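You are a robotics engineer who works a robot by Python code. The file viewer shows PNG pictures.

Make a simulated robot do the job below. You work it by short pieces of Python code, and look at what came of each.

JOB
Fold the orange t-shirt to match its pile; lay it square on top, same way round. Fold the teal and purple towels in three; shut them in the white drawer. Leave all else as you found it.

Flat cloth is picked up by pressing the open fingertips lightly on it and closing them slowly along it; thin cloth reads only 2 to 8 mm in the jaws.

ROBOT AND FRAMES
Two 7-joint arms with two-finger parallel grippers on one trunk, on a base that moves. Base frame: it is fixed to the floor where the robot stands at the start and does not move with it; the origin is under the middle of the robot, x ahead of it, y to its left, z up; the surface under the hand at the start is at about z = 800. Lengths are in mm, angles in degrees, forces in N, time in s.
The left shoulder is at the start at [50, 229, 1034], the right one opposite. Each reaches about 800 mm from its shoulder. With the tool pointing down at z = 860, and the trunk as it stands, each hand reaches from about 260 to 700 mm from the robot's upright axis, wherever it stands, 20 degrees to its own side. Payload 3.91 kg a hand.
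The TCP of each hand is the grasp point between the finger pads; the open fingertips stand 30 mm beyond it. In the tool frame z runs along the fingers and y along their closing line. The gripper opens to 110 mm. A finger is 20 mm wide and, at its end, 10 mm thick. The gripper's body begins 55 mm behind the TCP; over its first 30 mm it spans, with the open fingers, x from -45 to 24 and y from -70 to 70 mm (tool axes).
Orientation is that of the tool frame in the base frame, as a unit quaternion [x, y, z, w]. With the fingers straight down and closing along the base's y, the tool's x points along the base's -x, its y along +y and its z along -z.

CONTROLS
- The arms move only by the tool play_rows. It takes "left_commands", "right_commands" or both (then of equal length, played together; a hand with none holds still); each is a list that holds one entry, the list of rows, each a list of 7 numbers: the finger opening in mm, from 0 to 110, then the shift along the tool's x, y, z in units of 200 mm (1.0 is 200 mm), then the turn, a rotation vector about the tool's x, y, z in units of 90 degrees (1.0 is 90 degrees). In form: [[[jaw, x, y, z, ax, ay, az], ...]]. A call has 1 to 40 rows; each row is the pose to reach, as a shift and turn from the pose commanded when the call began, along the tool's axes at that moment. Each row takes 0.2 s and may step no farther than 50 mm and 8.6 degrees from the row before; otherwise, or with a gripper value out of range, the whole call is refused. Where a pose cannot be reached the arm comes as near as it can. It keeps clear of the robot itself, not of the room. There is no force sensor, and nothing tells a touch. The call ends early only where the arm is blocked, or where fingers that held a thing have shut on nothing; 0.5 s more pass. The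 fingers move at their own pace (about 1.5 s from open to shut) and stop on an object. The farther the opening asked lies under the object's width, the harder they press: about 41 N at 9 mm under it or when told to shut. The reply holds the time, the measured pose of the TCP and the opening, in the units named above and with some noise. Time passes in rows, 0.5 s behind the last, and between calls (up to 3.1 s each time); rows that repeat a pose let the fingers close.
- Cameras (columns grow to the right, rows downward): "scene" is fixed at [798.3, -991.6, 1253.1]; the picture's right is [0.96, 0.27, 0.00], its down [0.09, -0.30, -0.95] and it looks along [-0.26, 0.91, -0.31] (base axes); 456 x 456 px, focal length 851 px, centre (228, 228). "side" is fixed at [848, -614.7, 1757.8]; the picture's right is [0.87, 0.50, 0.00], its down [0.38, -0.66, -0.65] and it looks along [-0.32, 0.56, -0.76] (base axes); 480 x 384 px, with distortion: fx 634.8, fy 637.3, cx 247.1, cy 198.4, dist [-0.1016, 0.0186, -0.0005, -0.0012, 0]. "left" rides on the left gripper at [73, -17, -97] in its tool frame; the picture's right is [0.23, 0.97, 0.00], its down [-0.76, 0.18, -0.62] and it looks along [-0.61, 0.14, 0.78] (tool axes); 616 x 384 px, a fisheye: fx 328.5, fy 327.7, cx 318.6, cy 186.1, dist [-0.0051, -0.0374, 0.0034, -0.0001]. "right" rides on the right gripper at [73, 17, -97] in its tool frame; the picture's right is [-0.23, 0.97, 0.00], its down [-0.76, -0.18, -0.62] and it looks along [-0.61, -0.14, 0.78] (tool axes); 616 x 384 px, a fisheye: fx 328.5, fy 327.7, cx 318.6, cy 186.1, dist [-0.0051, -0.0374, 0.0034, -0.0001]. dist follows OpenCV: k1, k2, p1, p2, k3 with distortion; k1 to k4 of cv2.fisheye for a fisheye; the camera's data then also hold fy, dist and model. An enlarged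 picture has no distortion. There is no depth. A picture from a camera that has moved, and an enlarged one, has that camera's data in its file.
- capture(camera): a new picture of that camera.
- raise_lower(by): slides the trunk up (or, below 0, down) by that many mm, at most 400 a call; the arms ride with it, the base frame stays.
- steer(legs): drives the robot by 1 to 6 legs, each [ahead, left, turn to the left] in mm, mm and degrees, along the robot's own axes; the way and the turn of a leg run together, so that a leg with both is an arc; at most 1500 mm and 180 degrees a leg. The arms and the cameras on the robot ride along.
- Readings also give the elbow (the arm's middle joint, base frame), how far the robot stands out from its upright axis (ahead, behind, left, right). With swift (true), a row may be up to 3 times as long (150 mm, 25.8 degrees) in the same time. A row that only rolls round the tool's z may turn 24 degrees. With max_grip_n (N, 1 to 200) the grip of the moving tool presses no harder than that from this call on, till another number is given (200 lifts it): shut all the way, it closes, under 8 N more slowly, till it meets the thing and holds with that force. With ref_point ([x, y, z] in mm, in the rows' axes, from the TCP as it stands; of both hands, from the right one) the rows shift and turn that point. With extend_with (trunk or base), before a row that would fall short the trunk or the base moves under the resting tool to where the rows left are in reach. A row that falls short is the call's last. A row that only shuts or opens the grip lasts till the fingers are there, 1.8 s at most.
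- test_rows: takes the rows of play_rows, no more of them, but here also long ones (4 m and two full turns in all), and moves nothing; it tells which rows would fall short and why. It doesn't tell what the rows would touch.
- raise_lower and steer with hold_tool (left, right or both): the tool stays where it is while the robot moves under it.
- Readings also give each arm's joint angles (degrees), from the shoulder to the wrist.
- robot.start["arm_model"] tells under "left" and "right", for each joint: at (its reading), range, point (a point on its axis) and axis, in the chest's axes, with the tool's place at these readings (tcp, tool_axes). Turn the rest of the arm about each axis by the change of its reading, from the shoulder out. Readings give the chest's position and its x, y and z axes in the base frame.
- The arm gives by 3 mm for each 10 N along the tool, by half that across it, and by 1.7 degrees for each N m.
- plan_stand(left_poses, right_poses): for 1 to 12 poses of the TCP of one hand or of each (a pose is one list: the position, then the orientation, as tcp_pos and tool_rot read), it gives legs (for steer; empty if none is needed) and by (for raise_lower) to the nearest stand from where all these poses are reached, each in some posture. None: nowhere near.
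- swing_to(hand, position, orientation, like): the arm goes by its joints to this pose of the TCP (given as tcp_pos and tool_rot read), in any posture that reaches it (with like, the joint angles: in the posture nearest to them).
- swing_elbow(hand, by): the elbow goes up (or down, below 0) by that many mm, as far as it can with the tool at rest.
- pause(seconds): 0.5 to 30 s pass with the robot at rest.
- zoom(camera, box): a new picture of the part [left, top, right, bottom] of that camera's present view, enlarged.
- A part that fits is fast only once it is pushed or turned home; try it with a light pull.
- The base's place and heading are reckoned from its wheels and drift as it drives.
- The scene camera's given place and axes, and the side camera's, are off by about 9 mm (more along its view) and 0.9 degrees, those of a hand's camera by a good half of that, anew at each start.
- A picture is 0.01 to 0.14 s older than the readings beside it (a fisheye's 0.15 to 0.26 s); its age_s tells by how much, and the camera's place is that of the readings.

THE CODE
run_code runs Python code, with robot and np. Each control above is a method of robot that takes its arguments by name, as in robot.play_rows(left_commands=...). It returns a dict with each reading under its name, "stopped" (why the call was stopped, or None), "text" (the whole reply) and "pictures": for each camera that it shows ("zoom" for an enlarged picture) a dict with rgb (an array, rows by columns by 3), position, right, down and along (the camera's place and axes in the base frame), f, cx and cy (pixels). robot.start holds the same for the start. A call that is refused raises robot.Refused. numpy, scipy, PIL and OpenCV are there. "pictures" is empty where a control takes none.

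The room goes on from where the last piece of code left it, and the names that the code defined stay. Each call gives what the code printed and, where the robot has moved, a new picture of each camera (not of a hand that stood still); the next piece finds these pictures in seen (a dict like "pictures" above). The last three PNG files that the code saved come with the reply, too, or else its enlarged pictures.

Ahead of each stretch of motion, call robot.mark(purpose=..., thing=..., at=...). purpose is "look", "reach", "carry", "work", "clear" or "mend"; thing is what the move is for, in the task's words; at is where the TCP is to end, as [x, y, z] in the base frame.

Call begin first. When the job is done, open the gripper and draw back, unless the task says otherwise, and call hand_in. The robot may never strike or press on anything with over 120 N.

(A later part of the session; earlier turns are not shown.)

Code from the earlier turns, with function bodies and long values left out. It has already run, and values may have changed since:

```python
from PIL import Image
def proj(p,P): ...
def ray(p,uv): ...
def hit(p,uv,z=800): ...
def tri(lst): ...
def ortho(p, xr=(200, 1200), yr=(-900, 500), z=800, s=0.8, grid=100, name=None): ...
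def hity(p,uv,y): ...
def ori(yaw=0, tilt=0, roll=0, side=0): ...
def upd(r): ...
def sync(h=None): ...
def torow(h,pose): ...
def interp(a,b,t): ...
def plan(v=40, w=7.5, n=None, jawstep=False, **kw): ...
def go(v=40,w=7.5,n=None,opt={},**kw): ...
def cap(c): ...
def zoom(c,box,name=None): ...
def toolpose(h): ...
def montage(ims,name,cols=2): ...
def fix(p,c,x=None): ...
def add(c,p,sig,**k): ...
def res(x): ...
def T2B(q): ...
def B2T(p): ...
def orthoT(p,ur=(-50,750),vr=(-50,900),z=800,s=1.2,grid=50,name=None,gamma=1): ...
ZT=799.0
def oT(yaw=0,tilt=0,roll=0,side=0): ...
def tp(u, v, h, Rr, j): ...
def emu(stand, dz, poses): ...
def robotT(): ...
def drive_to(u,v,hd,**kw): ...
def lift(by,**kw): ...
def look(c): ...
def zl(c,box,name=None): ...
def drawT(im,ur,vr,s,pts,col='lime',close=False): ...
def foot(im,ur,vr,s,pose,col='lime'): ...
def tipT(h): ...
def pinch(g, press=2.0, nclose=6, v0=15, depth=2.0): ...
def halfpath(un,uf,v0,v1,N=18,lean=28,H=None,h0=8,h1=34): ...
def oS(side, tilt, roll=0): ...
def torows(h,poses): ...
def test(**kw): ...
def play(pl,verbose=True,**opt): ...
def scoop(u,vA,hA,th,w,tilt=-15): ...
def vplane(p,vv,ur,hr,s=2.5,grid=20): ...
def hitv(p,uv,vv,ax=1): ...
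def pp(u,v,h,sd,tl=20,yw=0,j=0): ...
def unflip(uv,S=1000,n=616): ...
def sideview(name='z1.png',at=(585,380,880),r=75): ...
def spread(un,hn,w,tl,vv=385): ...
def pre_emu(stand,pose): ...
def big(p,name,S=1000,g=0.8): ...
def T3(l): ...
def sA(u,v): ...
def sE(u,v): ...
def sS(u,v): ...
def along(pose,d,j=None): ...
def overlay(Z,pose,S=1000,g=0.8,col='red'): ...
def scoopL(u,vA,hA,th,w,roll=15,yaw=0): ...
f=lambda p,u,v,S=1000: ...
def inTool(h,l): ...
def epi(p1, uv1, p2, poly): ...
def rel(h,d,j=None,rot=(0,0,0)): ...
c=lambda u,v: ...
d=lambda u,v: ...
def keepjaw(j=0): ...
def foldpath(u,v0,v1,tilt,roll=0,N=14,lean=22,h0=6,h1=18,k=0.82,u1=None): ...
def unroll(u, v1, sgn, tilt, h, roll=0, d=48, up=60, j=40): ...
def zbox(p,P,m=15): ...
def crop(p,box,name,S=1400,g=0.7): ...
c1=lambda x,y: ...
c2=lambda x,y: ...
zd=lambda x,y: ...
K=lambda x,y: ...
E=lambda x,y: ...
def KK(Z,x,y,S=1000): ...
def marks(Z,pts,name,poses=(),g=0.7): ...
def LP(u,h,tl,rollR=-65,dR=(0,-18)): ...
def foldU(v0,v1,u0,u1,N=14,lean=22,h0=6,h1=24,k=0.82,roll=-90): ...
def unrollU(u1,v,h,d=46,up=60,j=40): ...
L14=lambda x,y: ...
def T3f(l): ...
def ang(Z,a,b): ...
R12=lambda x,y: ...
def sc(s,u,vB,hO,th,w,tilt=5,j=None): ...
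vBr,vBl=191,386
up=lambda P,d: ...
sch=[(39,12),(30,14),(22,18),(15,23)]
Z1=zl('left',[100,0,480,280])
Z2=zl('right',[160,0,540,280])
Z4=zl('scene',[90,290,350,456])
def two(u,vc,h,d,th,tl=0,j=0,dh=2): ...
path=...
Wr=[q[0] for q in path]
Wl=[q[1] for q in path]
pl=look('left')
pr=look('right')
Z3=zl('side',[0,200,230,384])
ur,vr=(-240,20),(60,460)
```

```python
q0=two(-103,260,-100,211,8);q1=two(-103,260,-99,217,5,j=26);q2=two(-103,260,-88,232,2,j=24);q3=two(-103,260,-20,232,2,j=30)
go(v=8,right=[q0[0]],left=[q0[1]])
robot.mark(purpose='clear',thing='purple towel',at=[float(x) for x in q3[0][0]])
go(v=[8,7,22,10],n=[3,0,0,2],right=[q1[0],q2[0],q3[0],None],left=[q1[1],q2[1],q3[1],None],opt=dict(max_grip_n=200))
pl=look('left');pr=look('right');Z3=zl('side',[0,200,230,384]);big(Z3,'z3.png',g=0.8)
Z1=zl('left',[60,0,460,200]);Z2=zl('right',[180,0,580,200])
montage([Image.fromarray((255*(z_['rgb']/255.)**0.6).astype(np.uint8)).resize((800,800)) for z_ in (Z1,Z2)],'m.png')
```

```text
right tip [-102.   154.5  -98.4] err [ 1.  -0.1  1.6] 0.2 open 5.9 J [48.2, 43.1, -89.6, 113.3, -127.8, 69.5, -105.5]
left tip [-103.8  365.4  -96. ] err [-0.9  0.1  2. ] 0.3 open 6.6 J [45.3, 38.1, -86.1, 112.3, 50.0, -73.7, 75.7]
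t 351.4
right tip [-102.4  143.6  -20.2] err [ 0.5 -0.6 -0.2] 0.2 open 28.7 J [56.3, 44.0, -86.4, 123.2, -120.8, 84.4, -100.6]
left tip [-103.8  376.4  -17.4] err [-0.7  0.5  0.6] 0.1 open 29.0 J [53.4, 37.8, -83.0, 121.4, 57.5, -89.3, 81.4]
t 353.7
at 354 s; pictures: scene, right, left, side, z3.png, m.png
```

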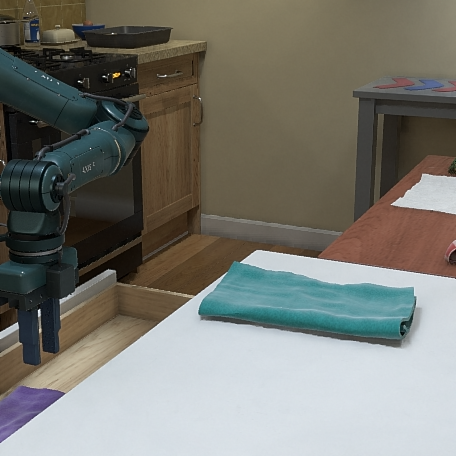

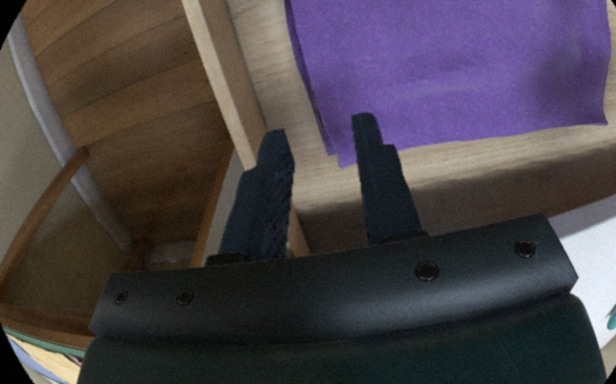

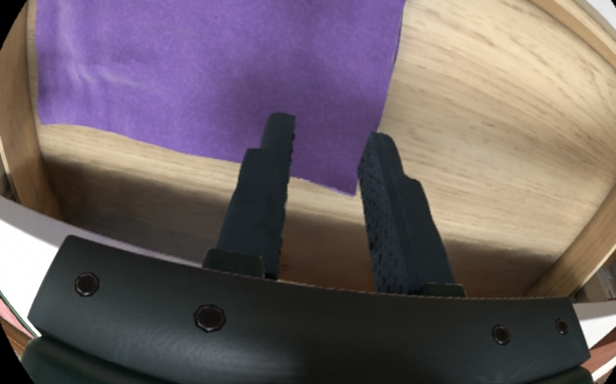

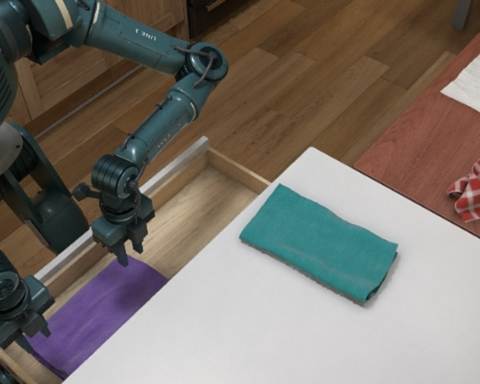

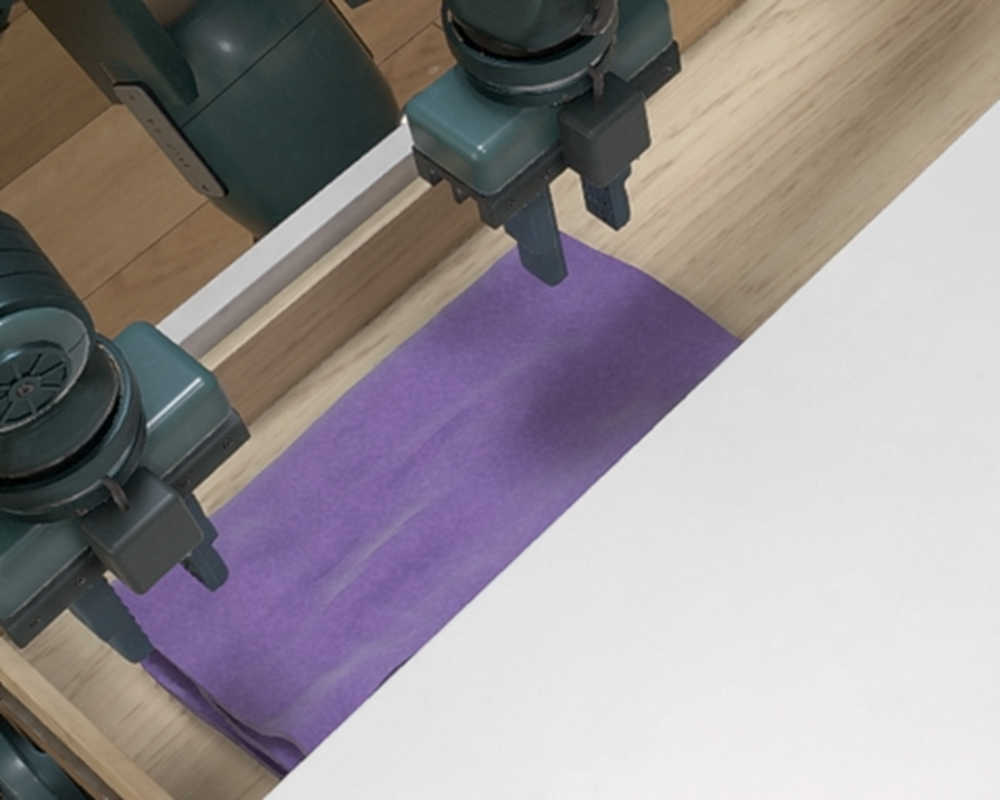

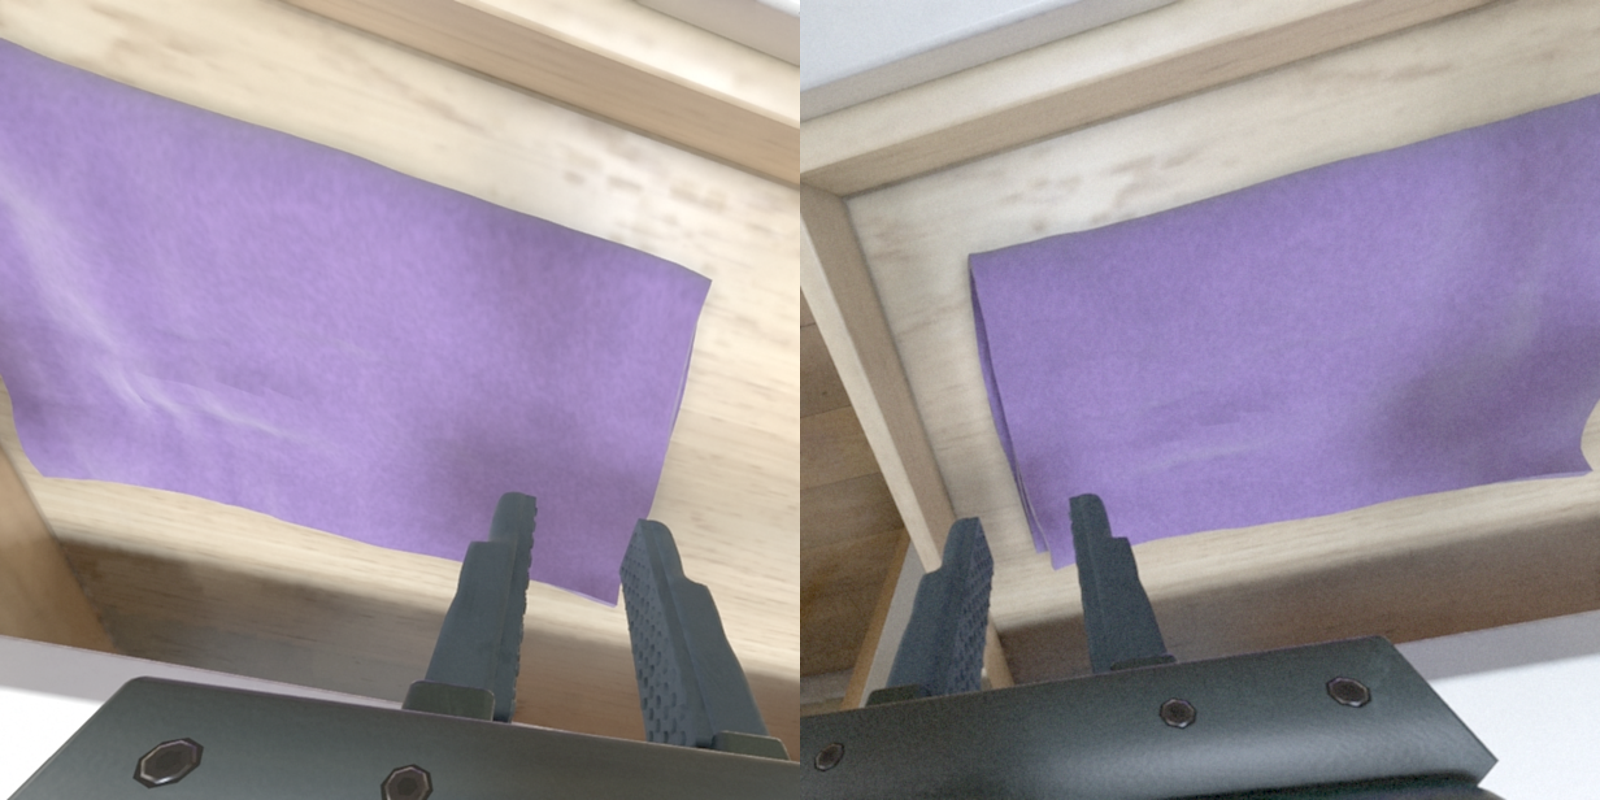

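```python
ur,vr=(-240,20),(60,460)
montage([orthoT(p_,ur,vr,z=ZT+z_,s=2,grid=50,gamma=0.7) for p_,z_ in ((Z1,-98),(Z2,-98))],'o.png')
def trail(G,P,l=185):
    P=np.array(P,float);out=[]
    for a_,b_ in zip(G[:-1],G[1:]):
        for t_ in np.linspace(0,1,21)[1:]:
            g=np.array(a_)*(1-t_)+np.array(b_)*t_;d=P-g;P=g+d/np.linalg.norm(d)*l
        out.append((g,P.copy(),np.degrees(np.arctan2(d[1],d[0]))))
    return out
G=[(70,593),(35,570),(15,530),(20,485),(48,445),(92,420),(150,408)]
for l_ in (165,185,210):
    print(l_,[(tuple(P_.round()),round(a_)) for g,P_,a_ in trail(G,(70+l_,600),l_)])
st_=(-420,530,0)
Wr=[tp(50,593,60,oT(tilt=12,roll=-90),48),tp(55,593,5,oT(tilt=12,roll=-90),48),tp(72,593,5,oT(tilt=25,roll=-90),0)]+[tp(g[0],g[1],20,oT(yaw=a_,tilt=25,roll=-90),0) for g,P_,a_ in trail(G,(255,600))]+[tp(-103,448,-100,oT(side=8),0)]
print(test(right=emu(st_,0,Wr))[:300])
```

```text
165 [((np.float64(198.0), np.float64(596.0)), 9), ((np.float64(169.0), np.float64(588.0)), 21), ((np.float64(155.0), np.float64(580.0)), 35), ((np.float64(150.0), np.float64(575.0)), 52), ((np.float64(150.0), np.float64(574.0)), 69), ((np.float64(151.0), np.float64(573.0)), 90)]
185 [((np.float64(218.0), np.float64(596.0)), 8), ((np.float64(190.0), np.float64(589.0)), 19), ((np.float64(177.0), np.float64(583.0)), 32), ((np.float64(174.0), np.float64(580.0)), 47), ((np.float64(177.0), np.float64(584.0)), 63), ((np.float64(180.0), np.float64(591.0)), 81)]
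210 [((np.float64(243.0), np.float64(597.0)), 7), ((np.float64(216.0), np.float64(591.0)), 17), ((np.float64(204.0), np.float64(586.0)), 29), ((np.float64(204.0), np.float64(585.0)), 42), ((np.float64(211.0), np.float64(593.0)), 55), ((np.float64(218.0), np.float64(607.0)), 71)]
every row is in reach
at 354 s; pictures: scene, side, o.png
```

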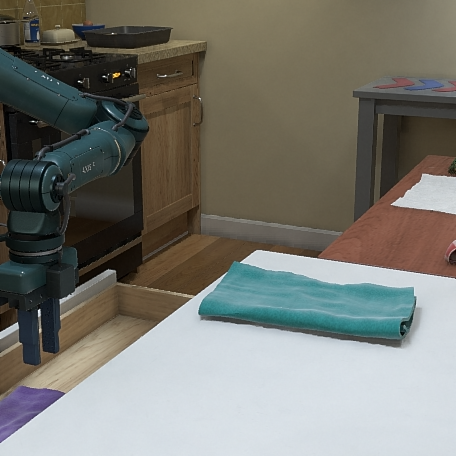

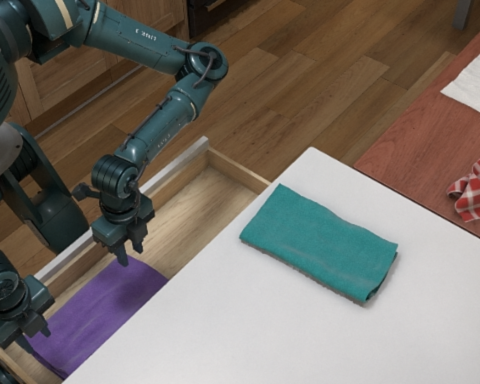

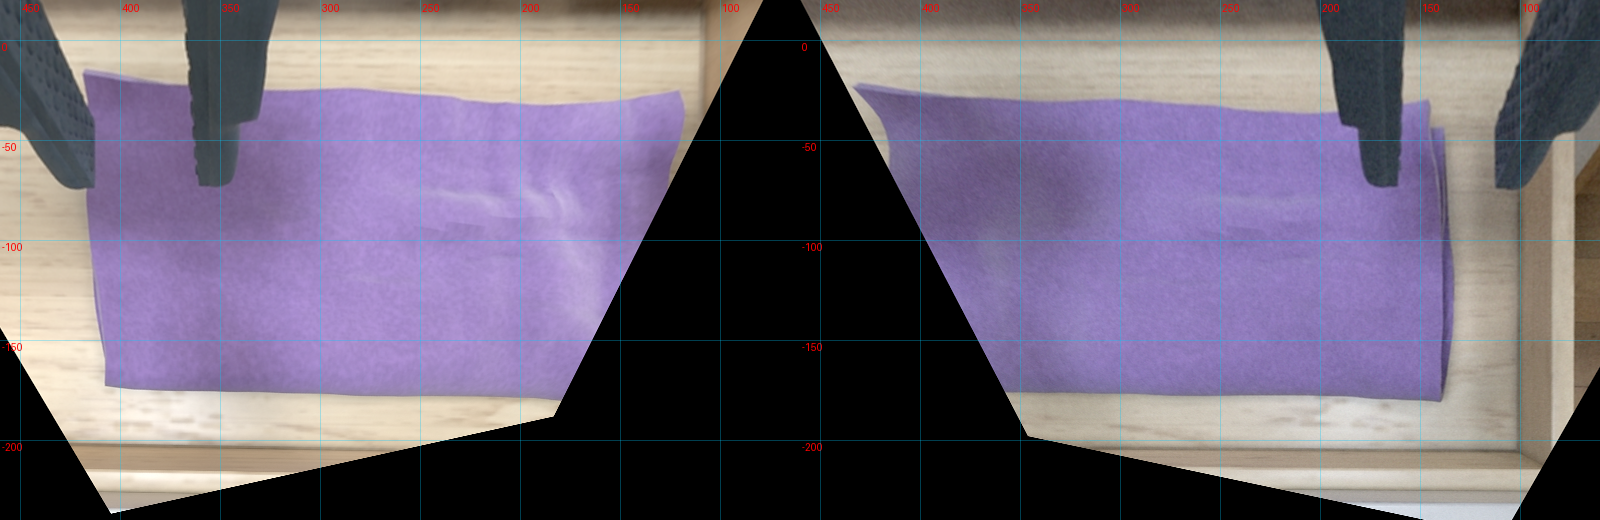

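```python
robot.mark(purpose='carry',thing='purple towel',at=[float(x) for x in tp(-104,158,-99,oT(),30)[0]])
go(v=[26,7,8,26],right=[tp(-104,180,-80,oT(),30),tp(-104,180,-100.5,oT(),30),tp(-104,157,-100.5,oT(),30),tp(-104,160,-15,oT(roll=-12),36)])
robot.pause(seconds=0.5) if False else None
Z3=zl('side',[0,200,230,384]);orthoT(Z3,(-240,20),(60,460),z=ZT-98,s=2,grid=50,name='o.png')
```

```text
right tip [-103.2  159.5  -14.9] err [ 0.7 -0.7  0.1] 0.3 open 34.6 J [55.7, 39.4, -85.1, 122.2, -121.4, 89.3, -86.0]
t 356.9
at 357 s; pictures: scene, right, side, o.png
```

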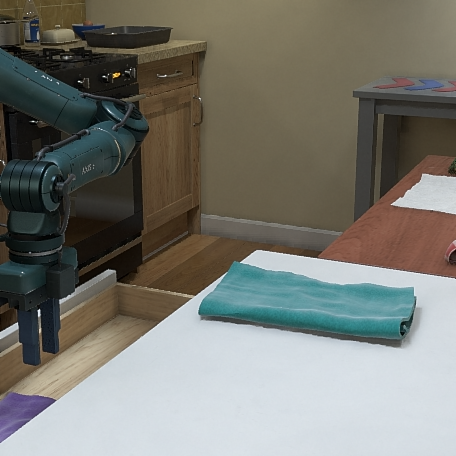

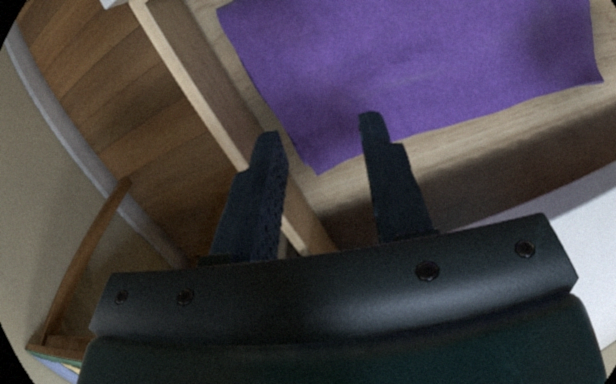

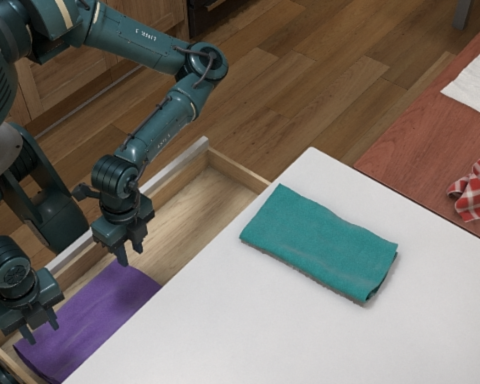

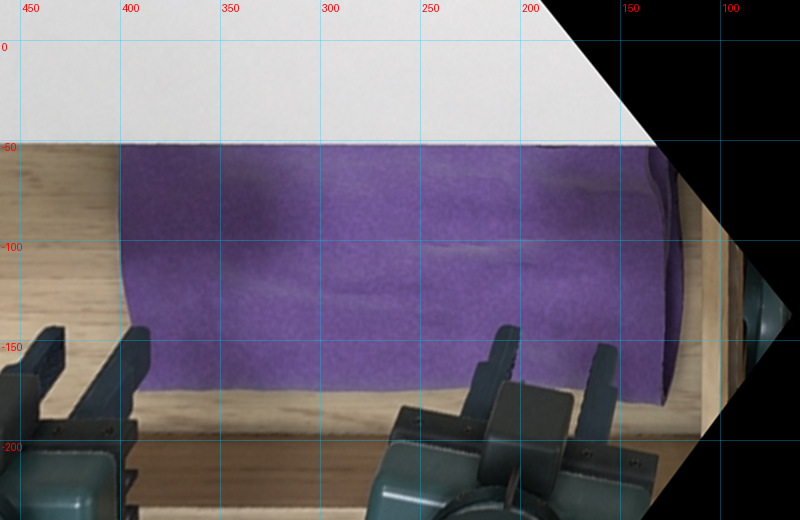

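```python
robot.mark(purpose='reach',thing='teal towel',at=[float(x) for x in tp(55,593,5,oT(tilt=12,roll=-90),48)[0]])
drive_to(-424,530,0);keepjaw(36)
Wr=[tp(-70,470,55,oT(tilt=6,roll=-45),46),tp(45,592,62,oT(tilt=11,roll=-90),48),None]
Wl=[tp(-70,730,55,oT(side=-10),42),tp(20,810,85,oT(tilt=5,side=-20),46),None]
print(test(left=Wl[:2],right=Wr[:2])[:300])
go(v=30,w=8,n=[0,0,2],left=Wl,right=Wr)
pl=look('left');pr=look('right')
ur,vr=(-10,330),(480,740)
Z2=zl('right',[190,0,490,200]);Z3=zl('side',[225,170,415,320])
montage([orthoT(p_,ur,vr,z=ZT+z_,s=2.4,grid=50,gamma=0.7) for p_,z_ in ((pl,10),(Z2,8),(Z3,12))],'o.png',cols=3)
big(Z2,'z2.png',g=0.7)
```

```text
drive None [-4.234e+02  5.285e+02 -1.000e-01] t 359.7
every row is in reach
left tip [ 20.7 809.3  85.4] err [ 0.5 -0.8  0.4] 0.3 open 46.9 J [57.6, 68.3, -62.8, 105.4, 92.0, -74.7, 31.9]
right tip [ 44.4 592.5  62.2] err [-0.6  0.6  0.2] 0.2 open 46.5 J [64.1, 1.0, -73.1, 82.6, -129.1, 98.2, -17.3]
t 363.2
at 363 s; pictures: scene, right, left, side, o.png, z2.png
```

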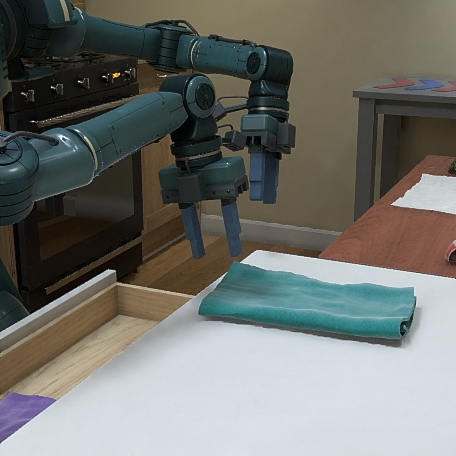

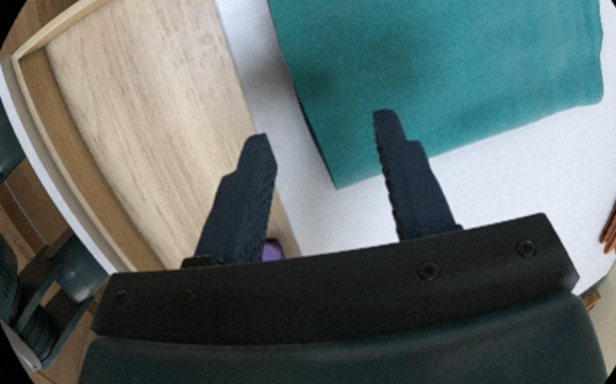

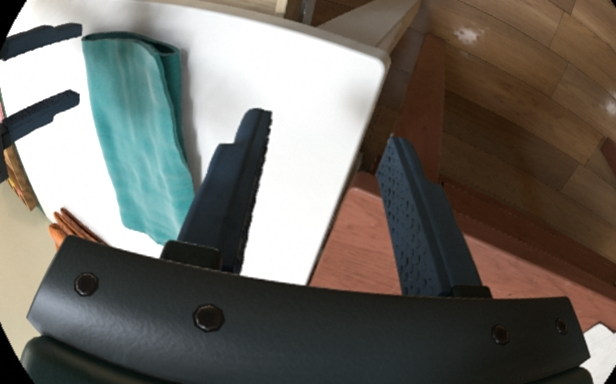

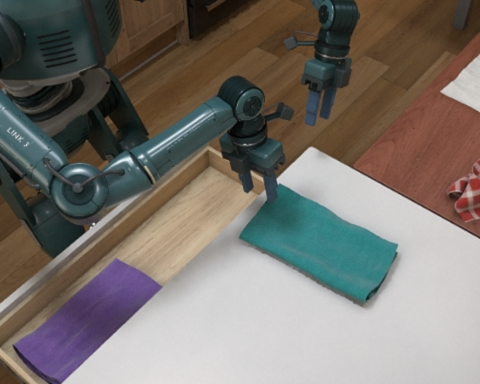

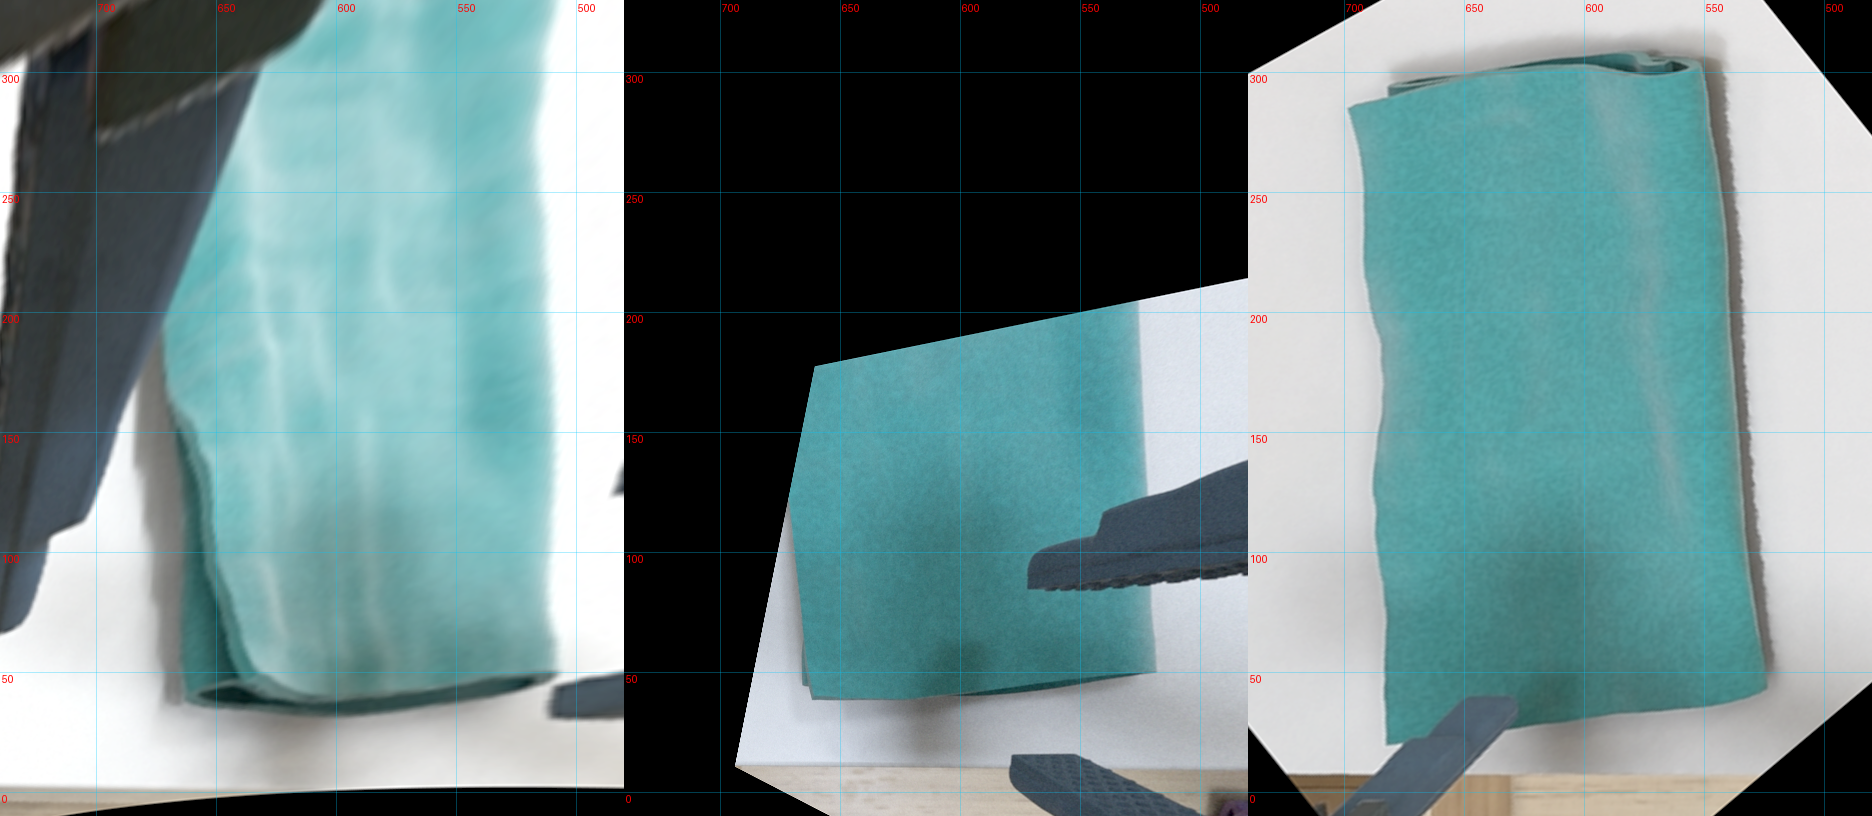

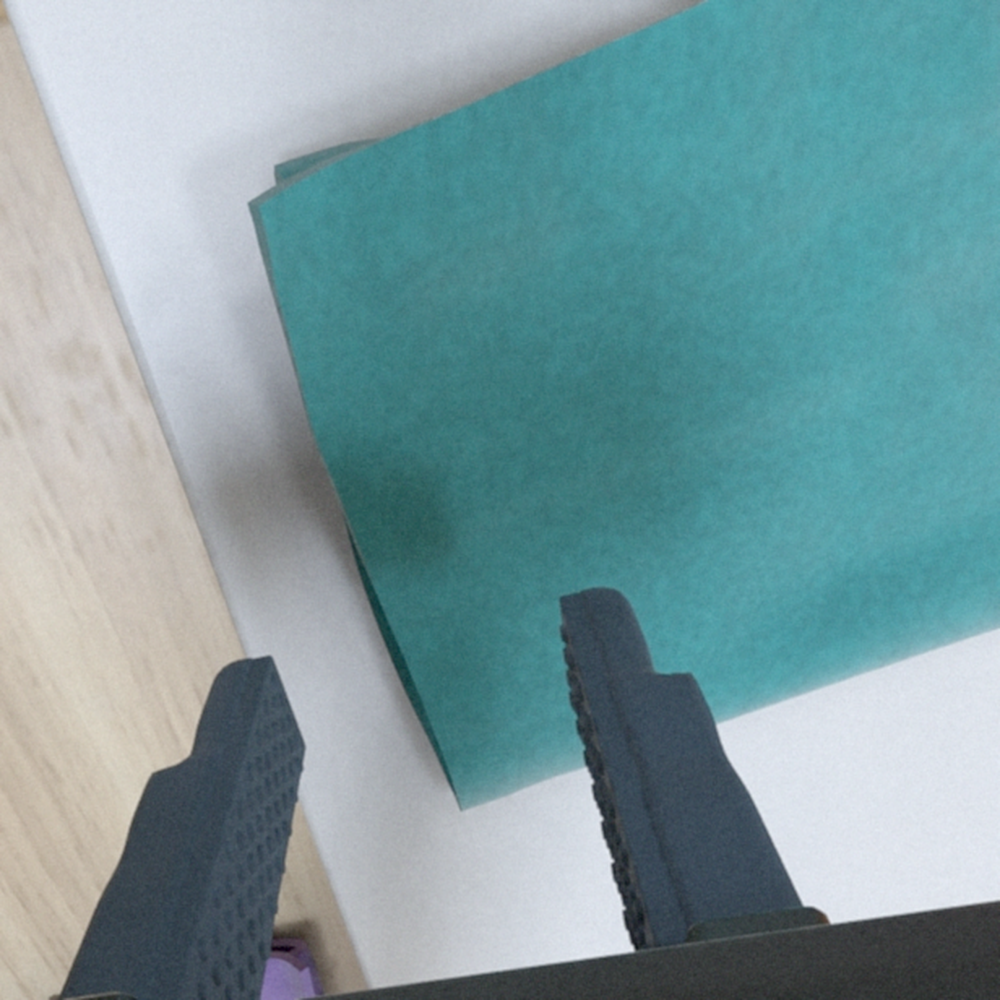

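```python
def scU(uB,v,hO,th,w,yaw=4,j=None):
    t_=np.radians(th);d=w/2*np.cos(t_);y=np.radians(yaw)
    return tp(uB-d*np.cos(y),v-d*np.sin(y),hO+(w/2+7)*np.sin(t_),oT(yaw=yaw,tilt=th,roll=-90),w if j is None else j)
A_=scU(81,594,-2.5,11,48)
go(v=[18,5],right=[up(A_,16),A_])
e_=tipT('right')[2]-(B2T(A_[0]+A_[1].apply([0,0,30]))[2]-ZT);print('press',e_)
Z2=zl('right',[190,0,430,240]);big(Z2,'z2.png',g=0.6)
```

```text
right tip [ 57.5 592.9   4.3] err [0.1 0.7 0.9] 0.3 open 46.5 J [60.3, 0.5, -76.3, 75.5, -132.2, 89.7, -24.3]
t 365.1
press 0.8849211433271646
at 365 s; pictures: scene, right, side, z2.png
```

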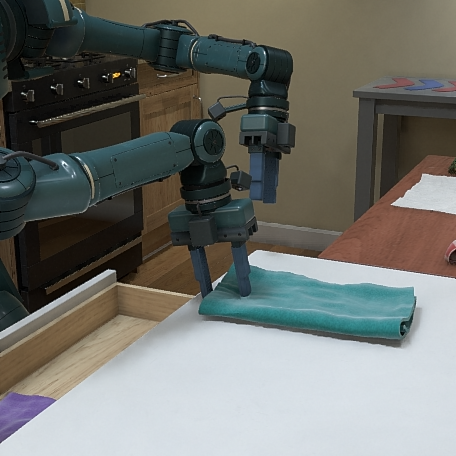

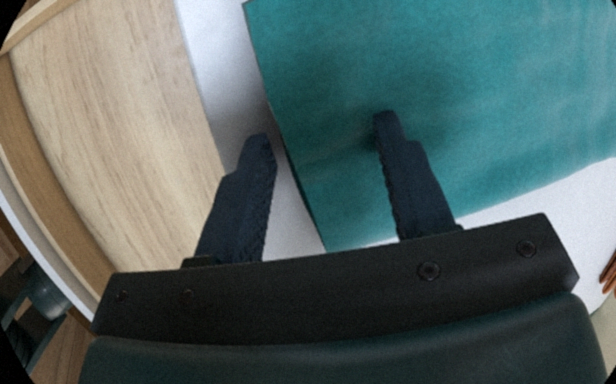

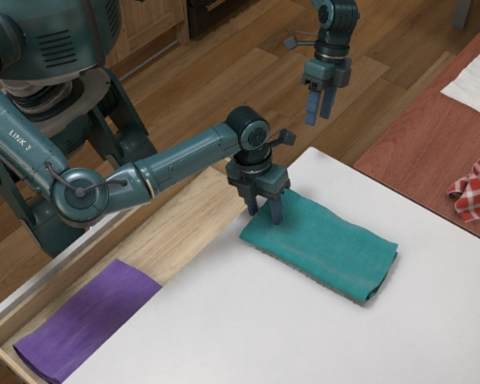

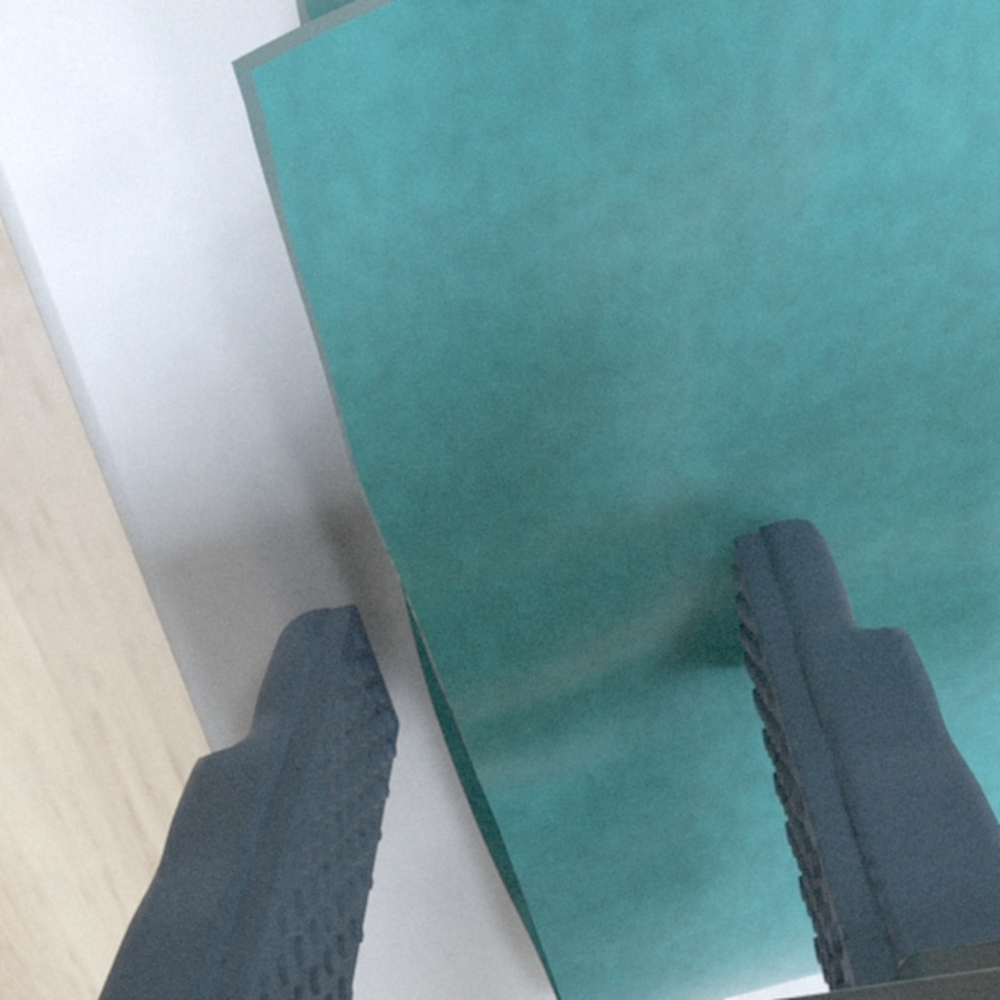

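```python
Wr=[scU(81,594,-4.6,11,46)]+[scU(81,594,-4.4,th,w) for w,th in sch]+[scU(81,594,-4,25,11,j=0),None]
go(v=10,w=4,n=[1,1,1,1,1,1,2],right=Wr,opt=dict(max_grip_n=25))
Z2=zl('right',[190,0,430,240]);big(Z2,'z2.png',g=0.6)
Z1=zl('left',[40,0,240,160]);big(Z1,'z1.png',g=0.8)
Z4=zl('scene',[170,220,300,340]);big(Z4,'z4.png',g=0.7)
```

```text
right tip [ 75.2 595.2   4.7] err [-0.7  1.6  3.3] 0.4 open 10.1 J [59.6, 3.2, -81.6, 82.5, -145.0, 84.0, -16.9]
t 367.4
at 367 s; pictures: scene, right, side, z2.png, z1.png, z4.png
```

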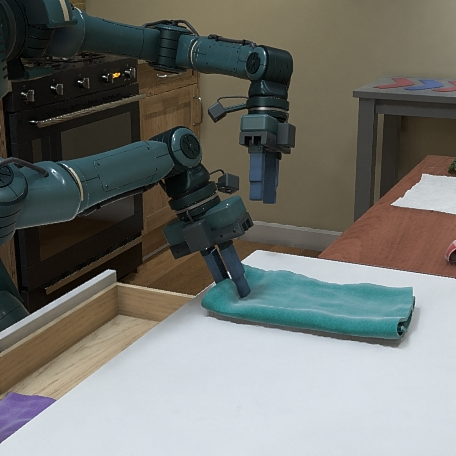

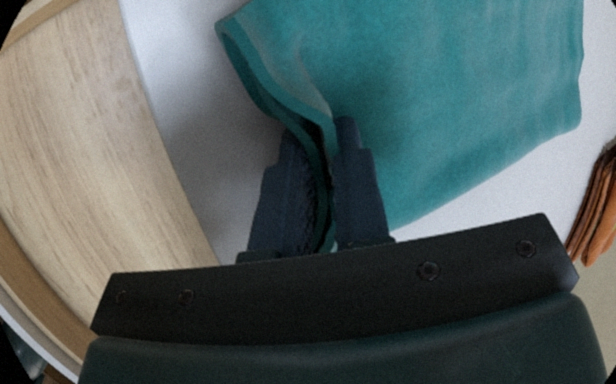

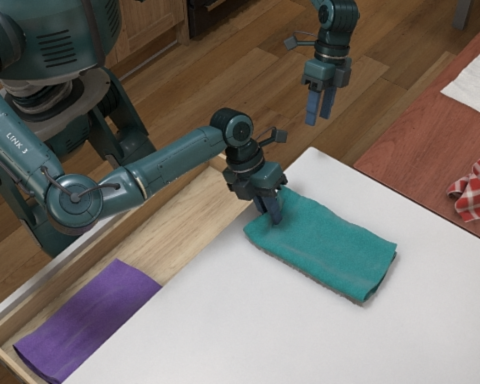

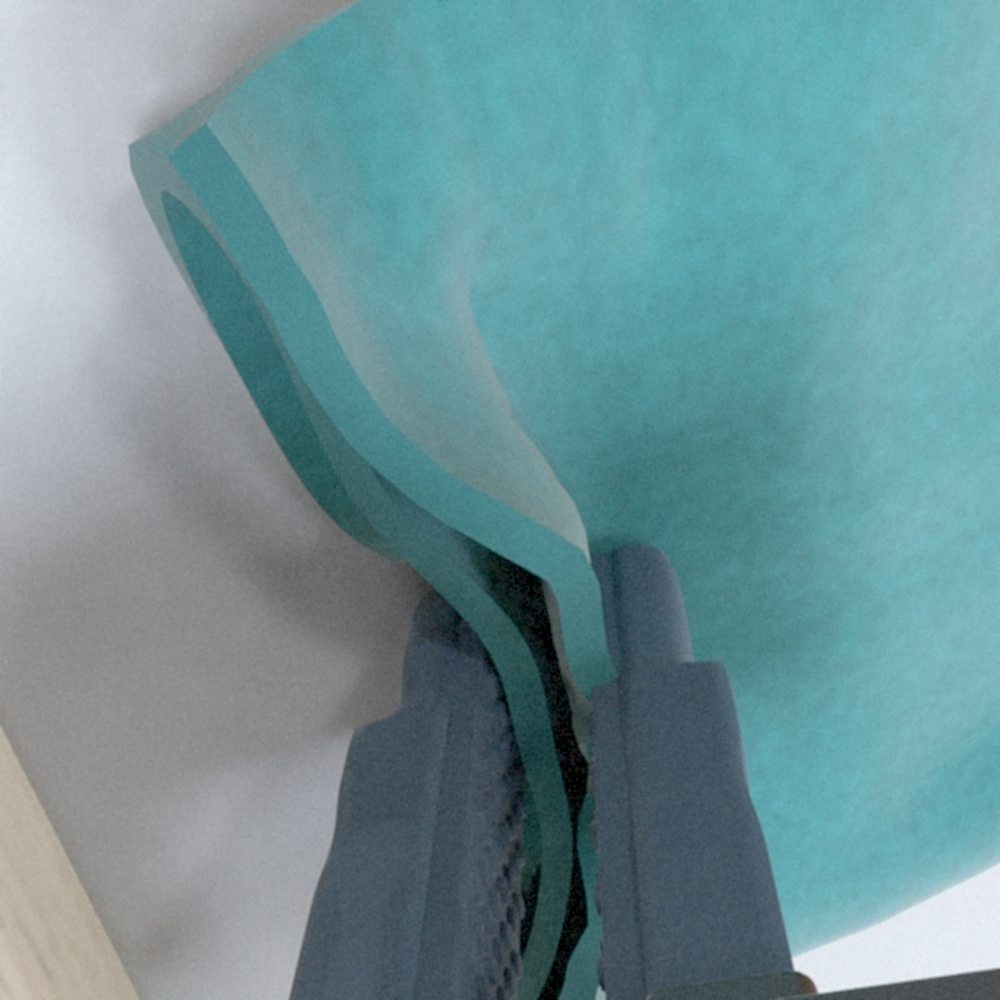

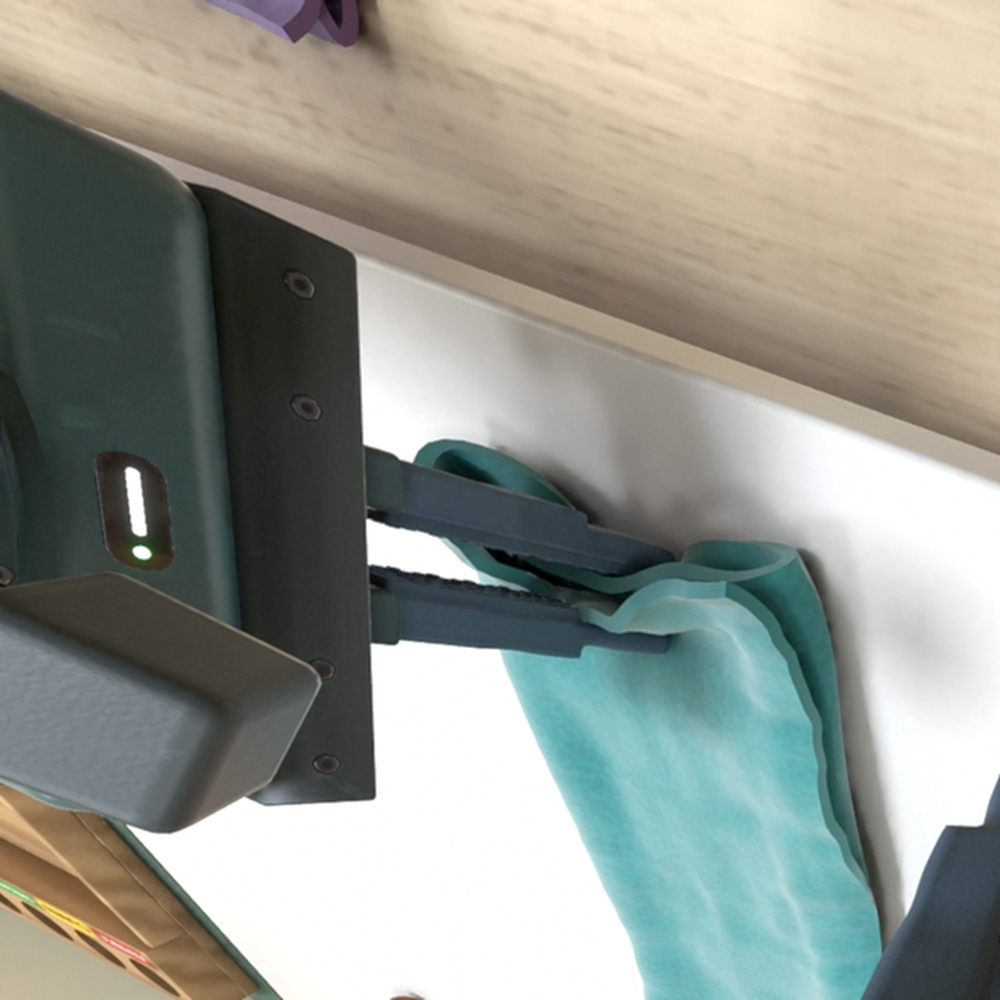

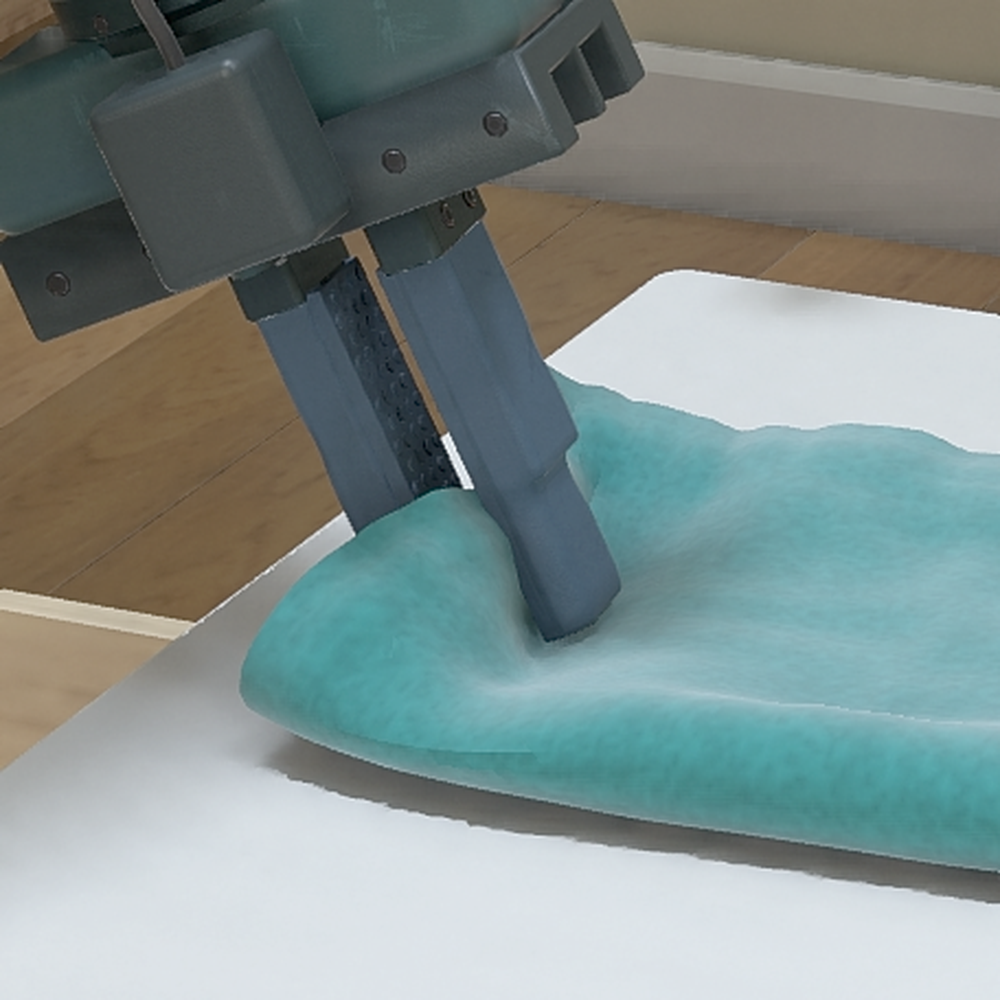

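```python
G=[(75,595),(38,575),(16,535),(18,488),(44,446),(88,420),(135,408),(168,405)]
tr=trail(G,(260,605))
Wr=[tp(68,593,17,oT(yaw=4,tilt=27,roll=-90),0)]+[tp(g[0],g[1],19,oT(yaw=min(a_,84),tilt=28,roll=-90),0) for g,P_,a_ in tr]
print([round(a_) for g,P_,a_ in tr])
pl0=tipT('left')
Wl=[None,None,None]+[tp(pl0[0]+(178-pl0[0])*f_,pl0[1]+(650-pl0[1])*f_,85-20*f_,oT(tilt=5,side=-20+8*f_),46) for f_ in (0.15,0.4,0.65,0.87,1)]
print(test(right=Wr[1::2]+Wr[-1:],left=[Wl[-1]]*5)[:300])
robot.mark(purpose='carry',thing='teal towel',at=[float(x) for x in Wr[-1][0]])
go(v=[10,18,22,24,24,24,22,16,10],w=8,n=[0]*8+[2],right=Wr+[None],left=Wl+[None])
pl=look('left');pr=look('right')
ur,vr=(60,300),(340,720)
Z1=zl('left',[130,0,430,200]);Z3=zl('side',[170,170,400,354])
montage([orthoT(p_,ur,vr,z=ZT+z_,s=2.2,grid=50,gamma=0.8) for p_,z_ in ((Z1,10),(pl,10),(Z3,12),(pr,12))],'o.png')
Z4=zl('scene',[150,250,400,420]);big(Z4,'z4.png',g=0.8)
```

```text
[8, 19, 32, 47, 63, 78, 88]
every row is in reach
right tip [168.3 406.   19. ] err [0.4 0.9 0. ] 0.1 open 8.0 J [69.5, 27.6, -79.0, 58.4, -81.6, 66.2, -150.9]
left tip [178.6 649.2  64.7] err [ 0.5 -0.9 -0.3] 0.1 open 46.9 J [71.9, 22.9, -71.0, 62.4, 76.6, -81.1, 35.6]
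t 372.3
at 372 s; pictures: scene, right, left, side, o.png, z4.png
```

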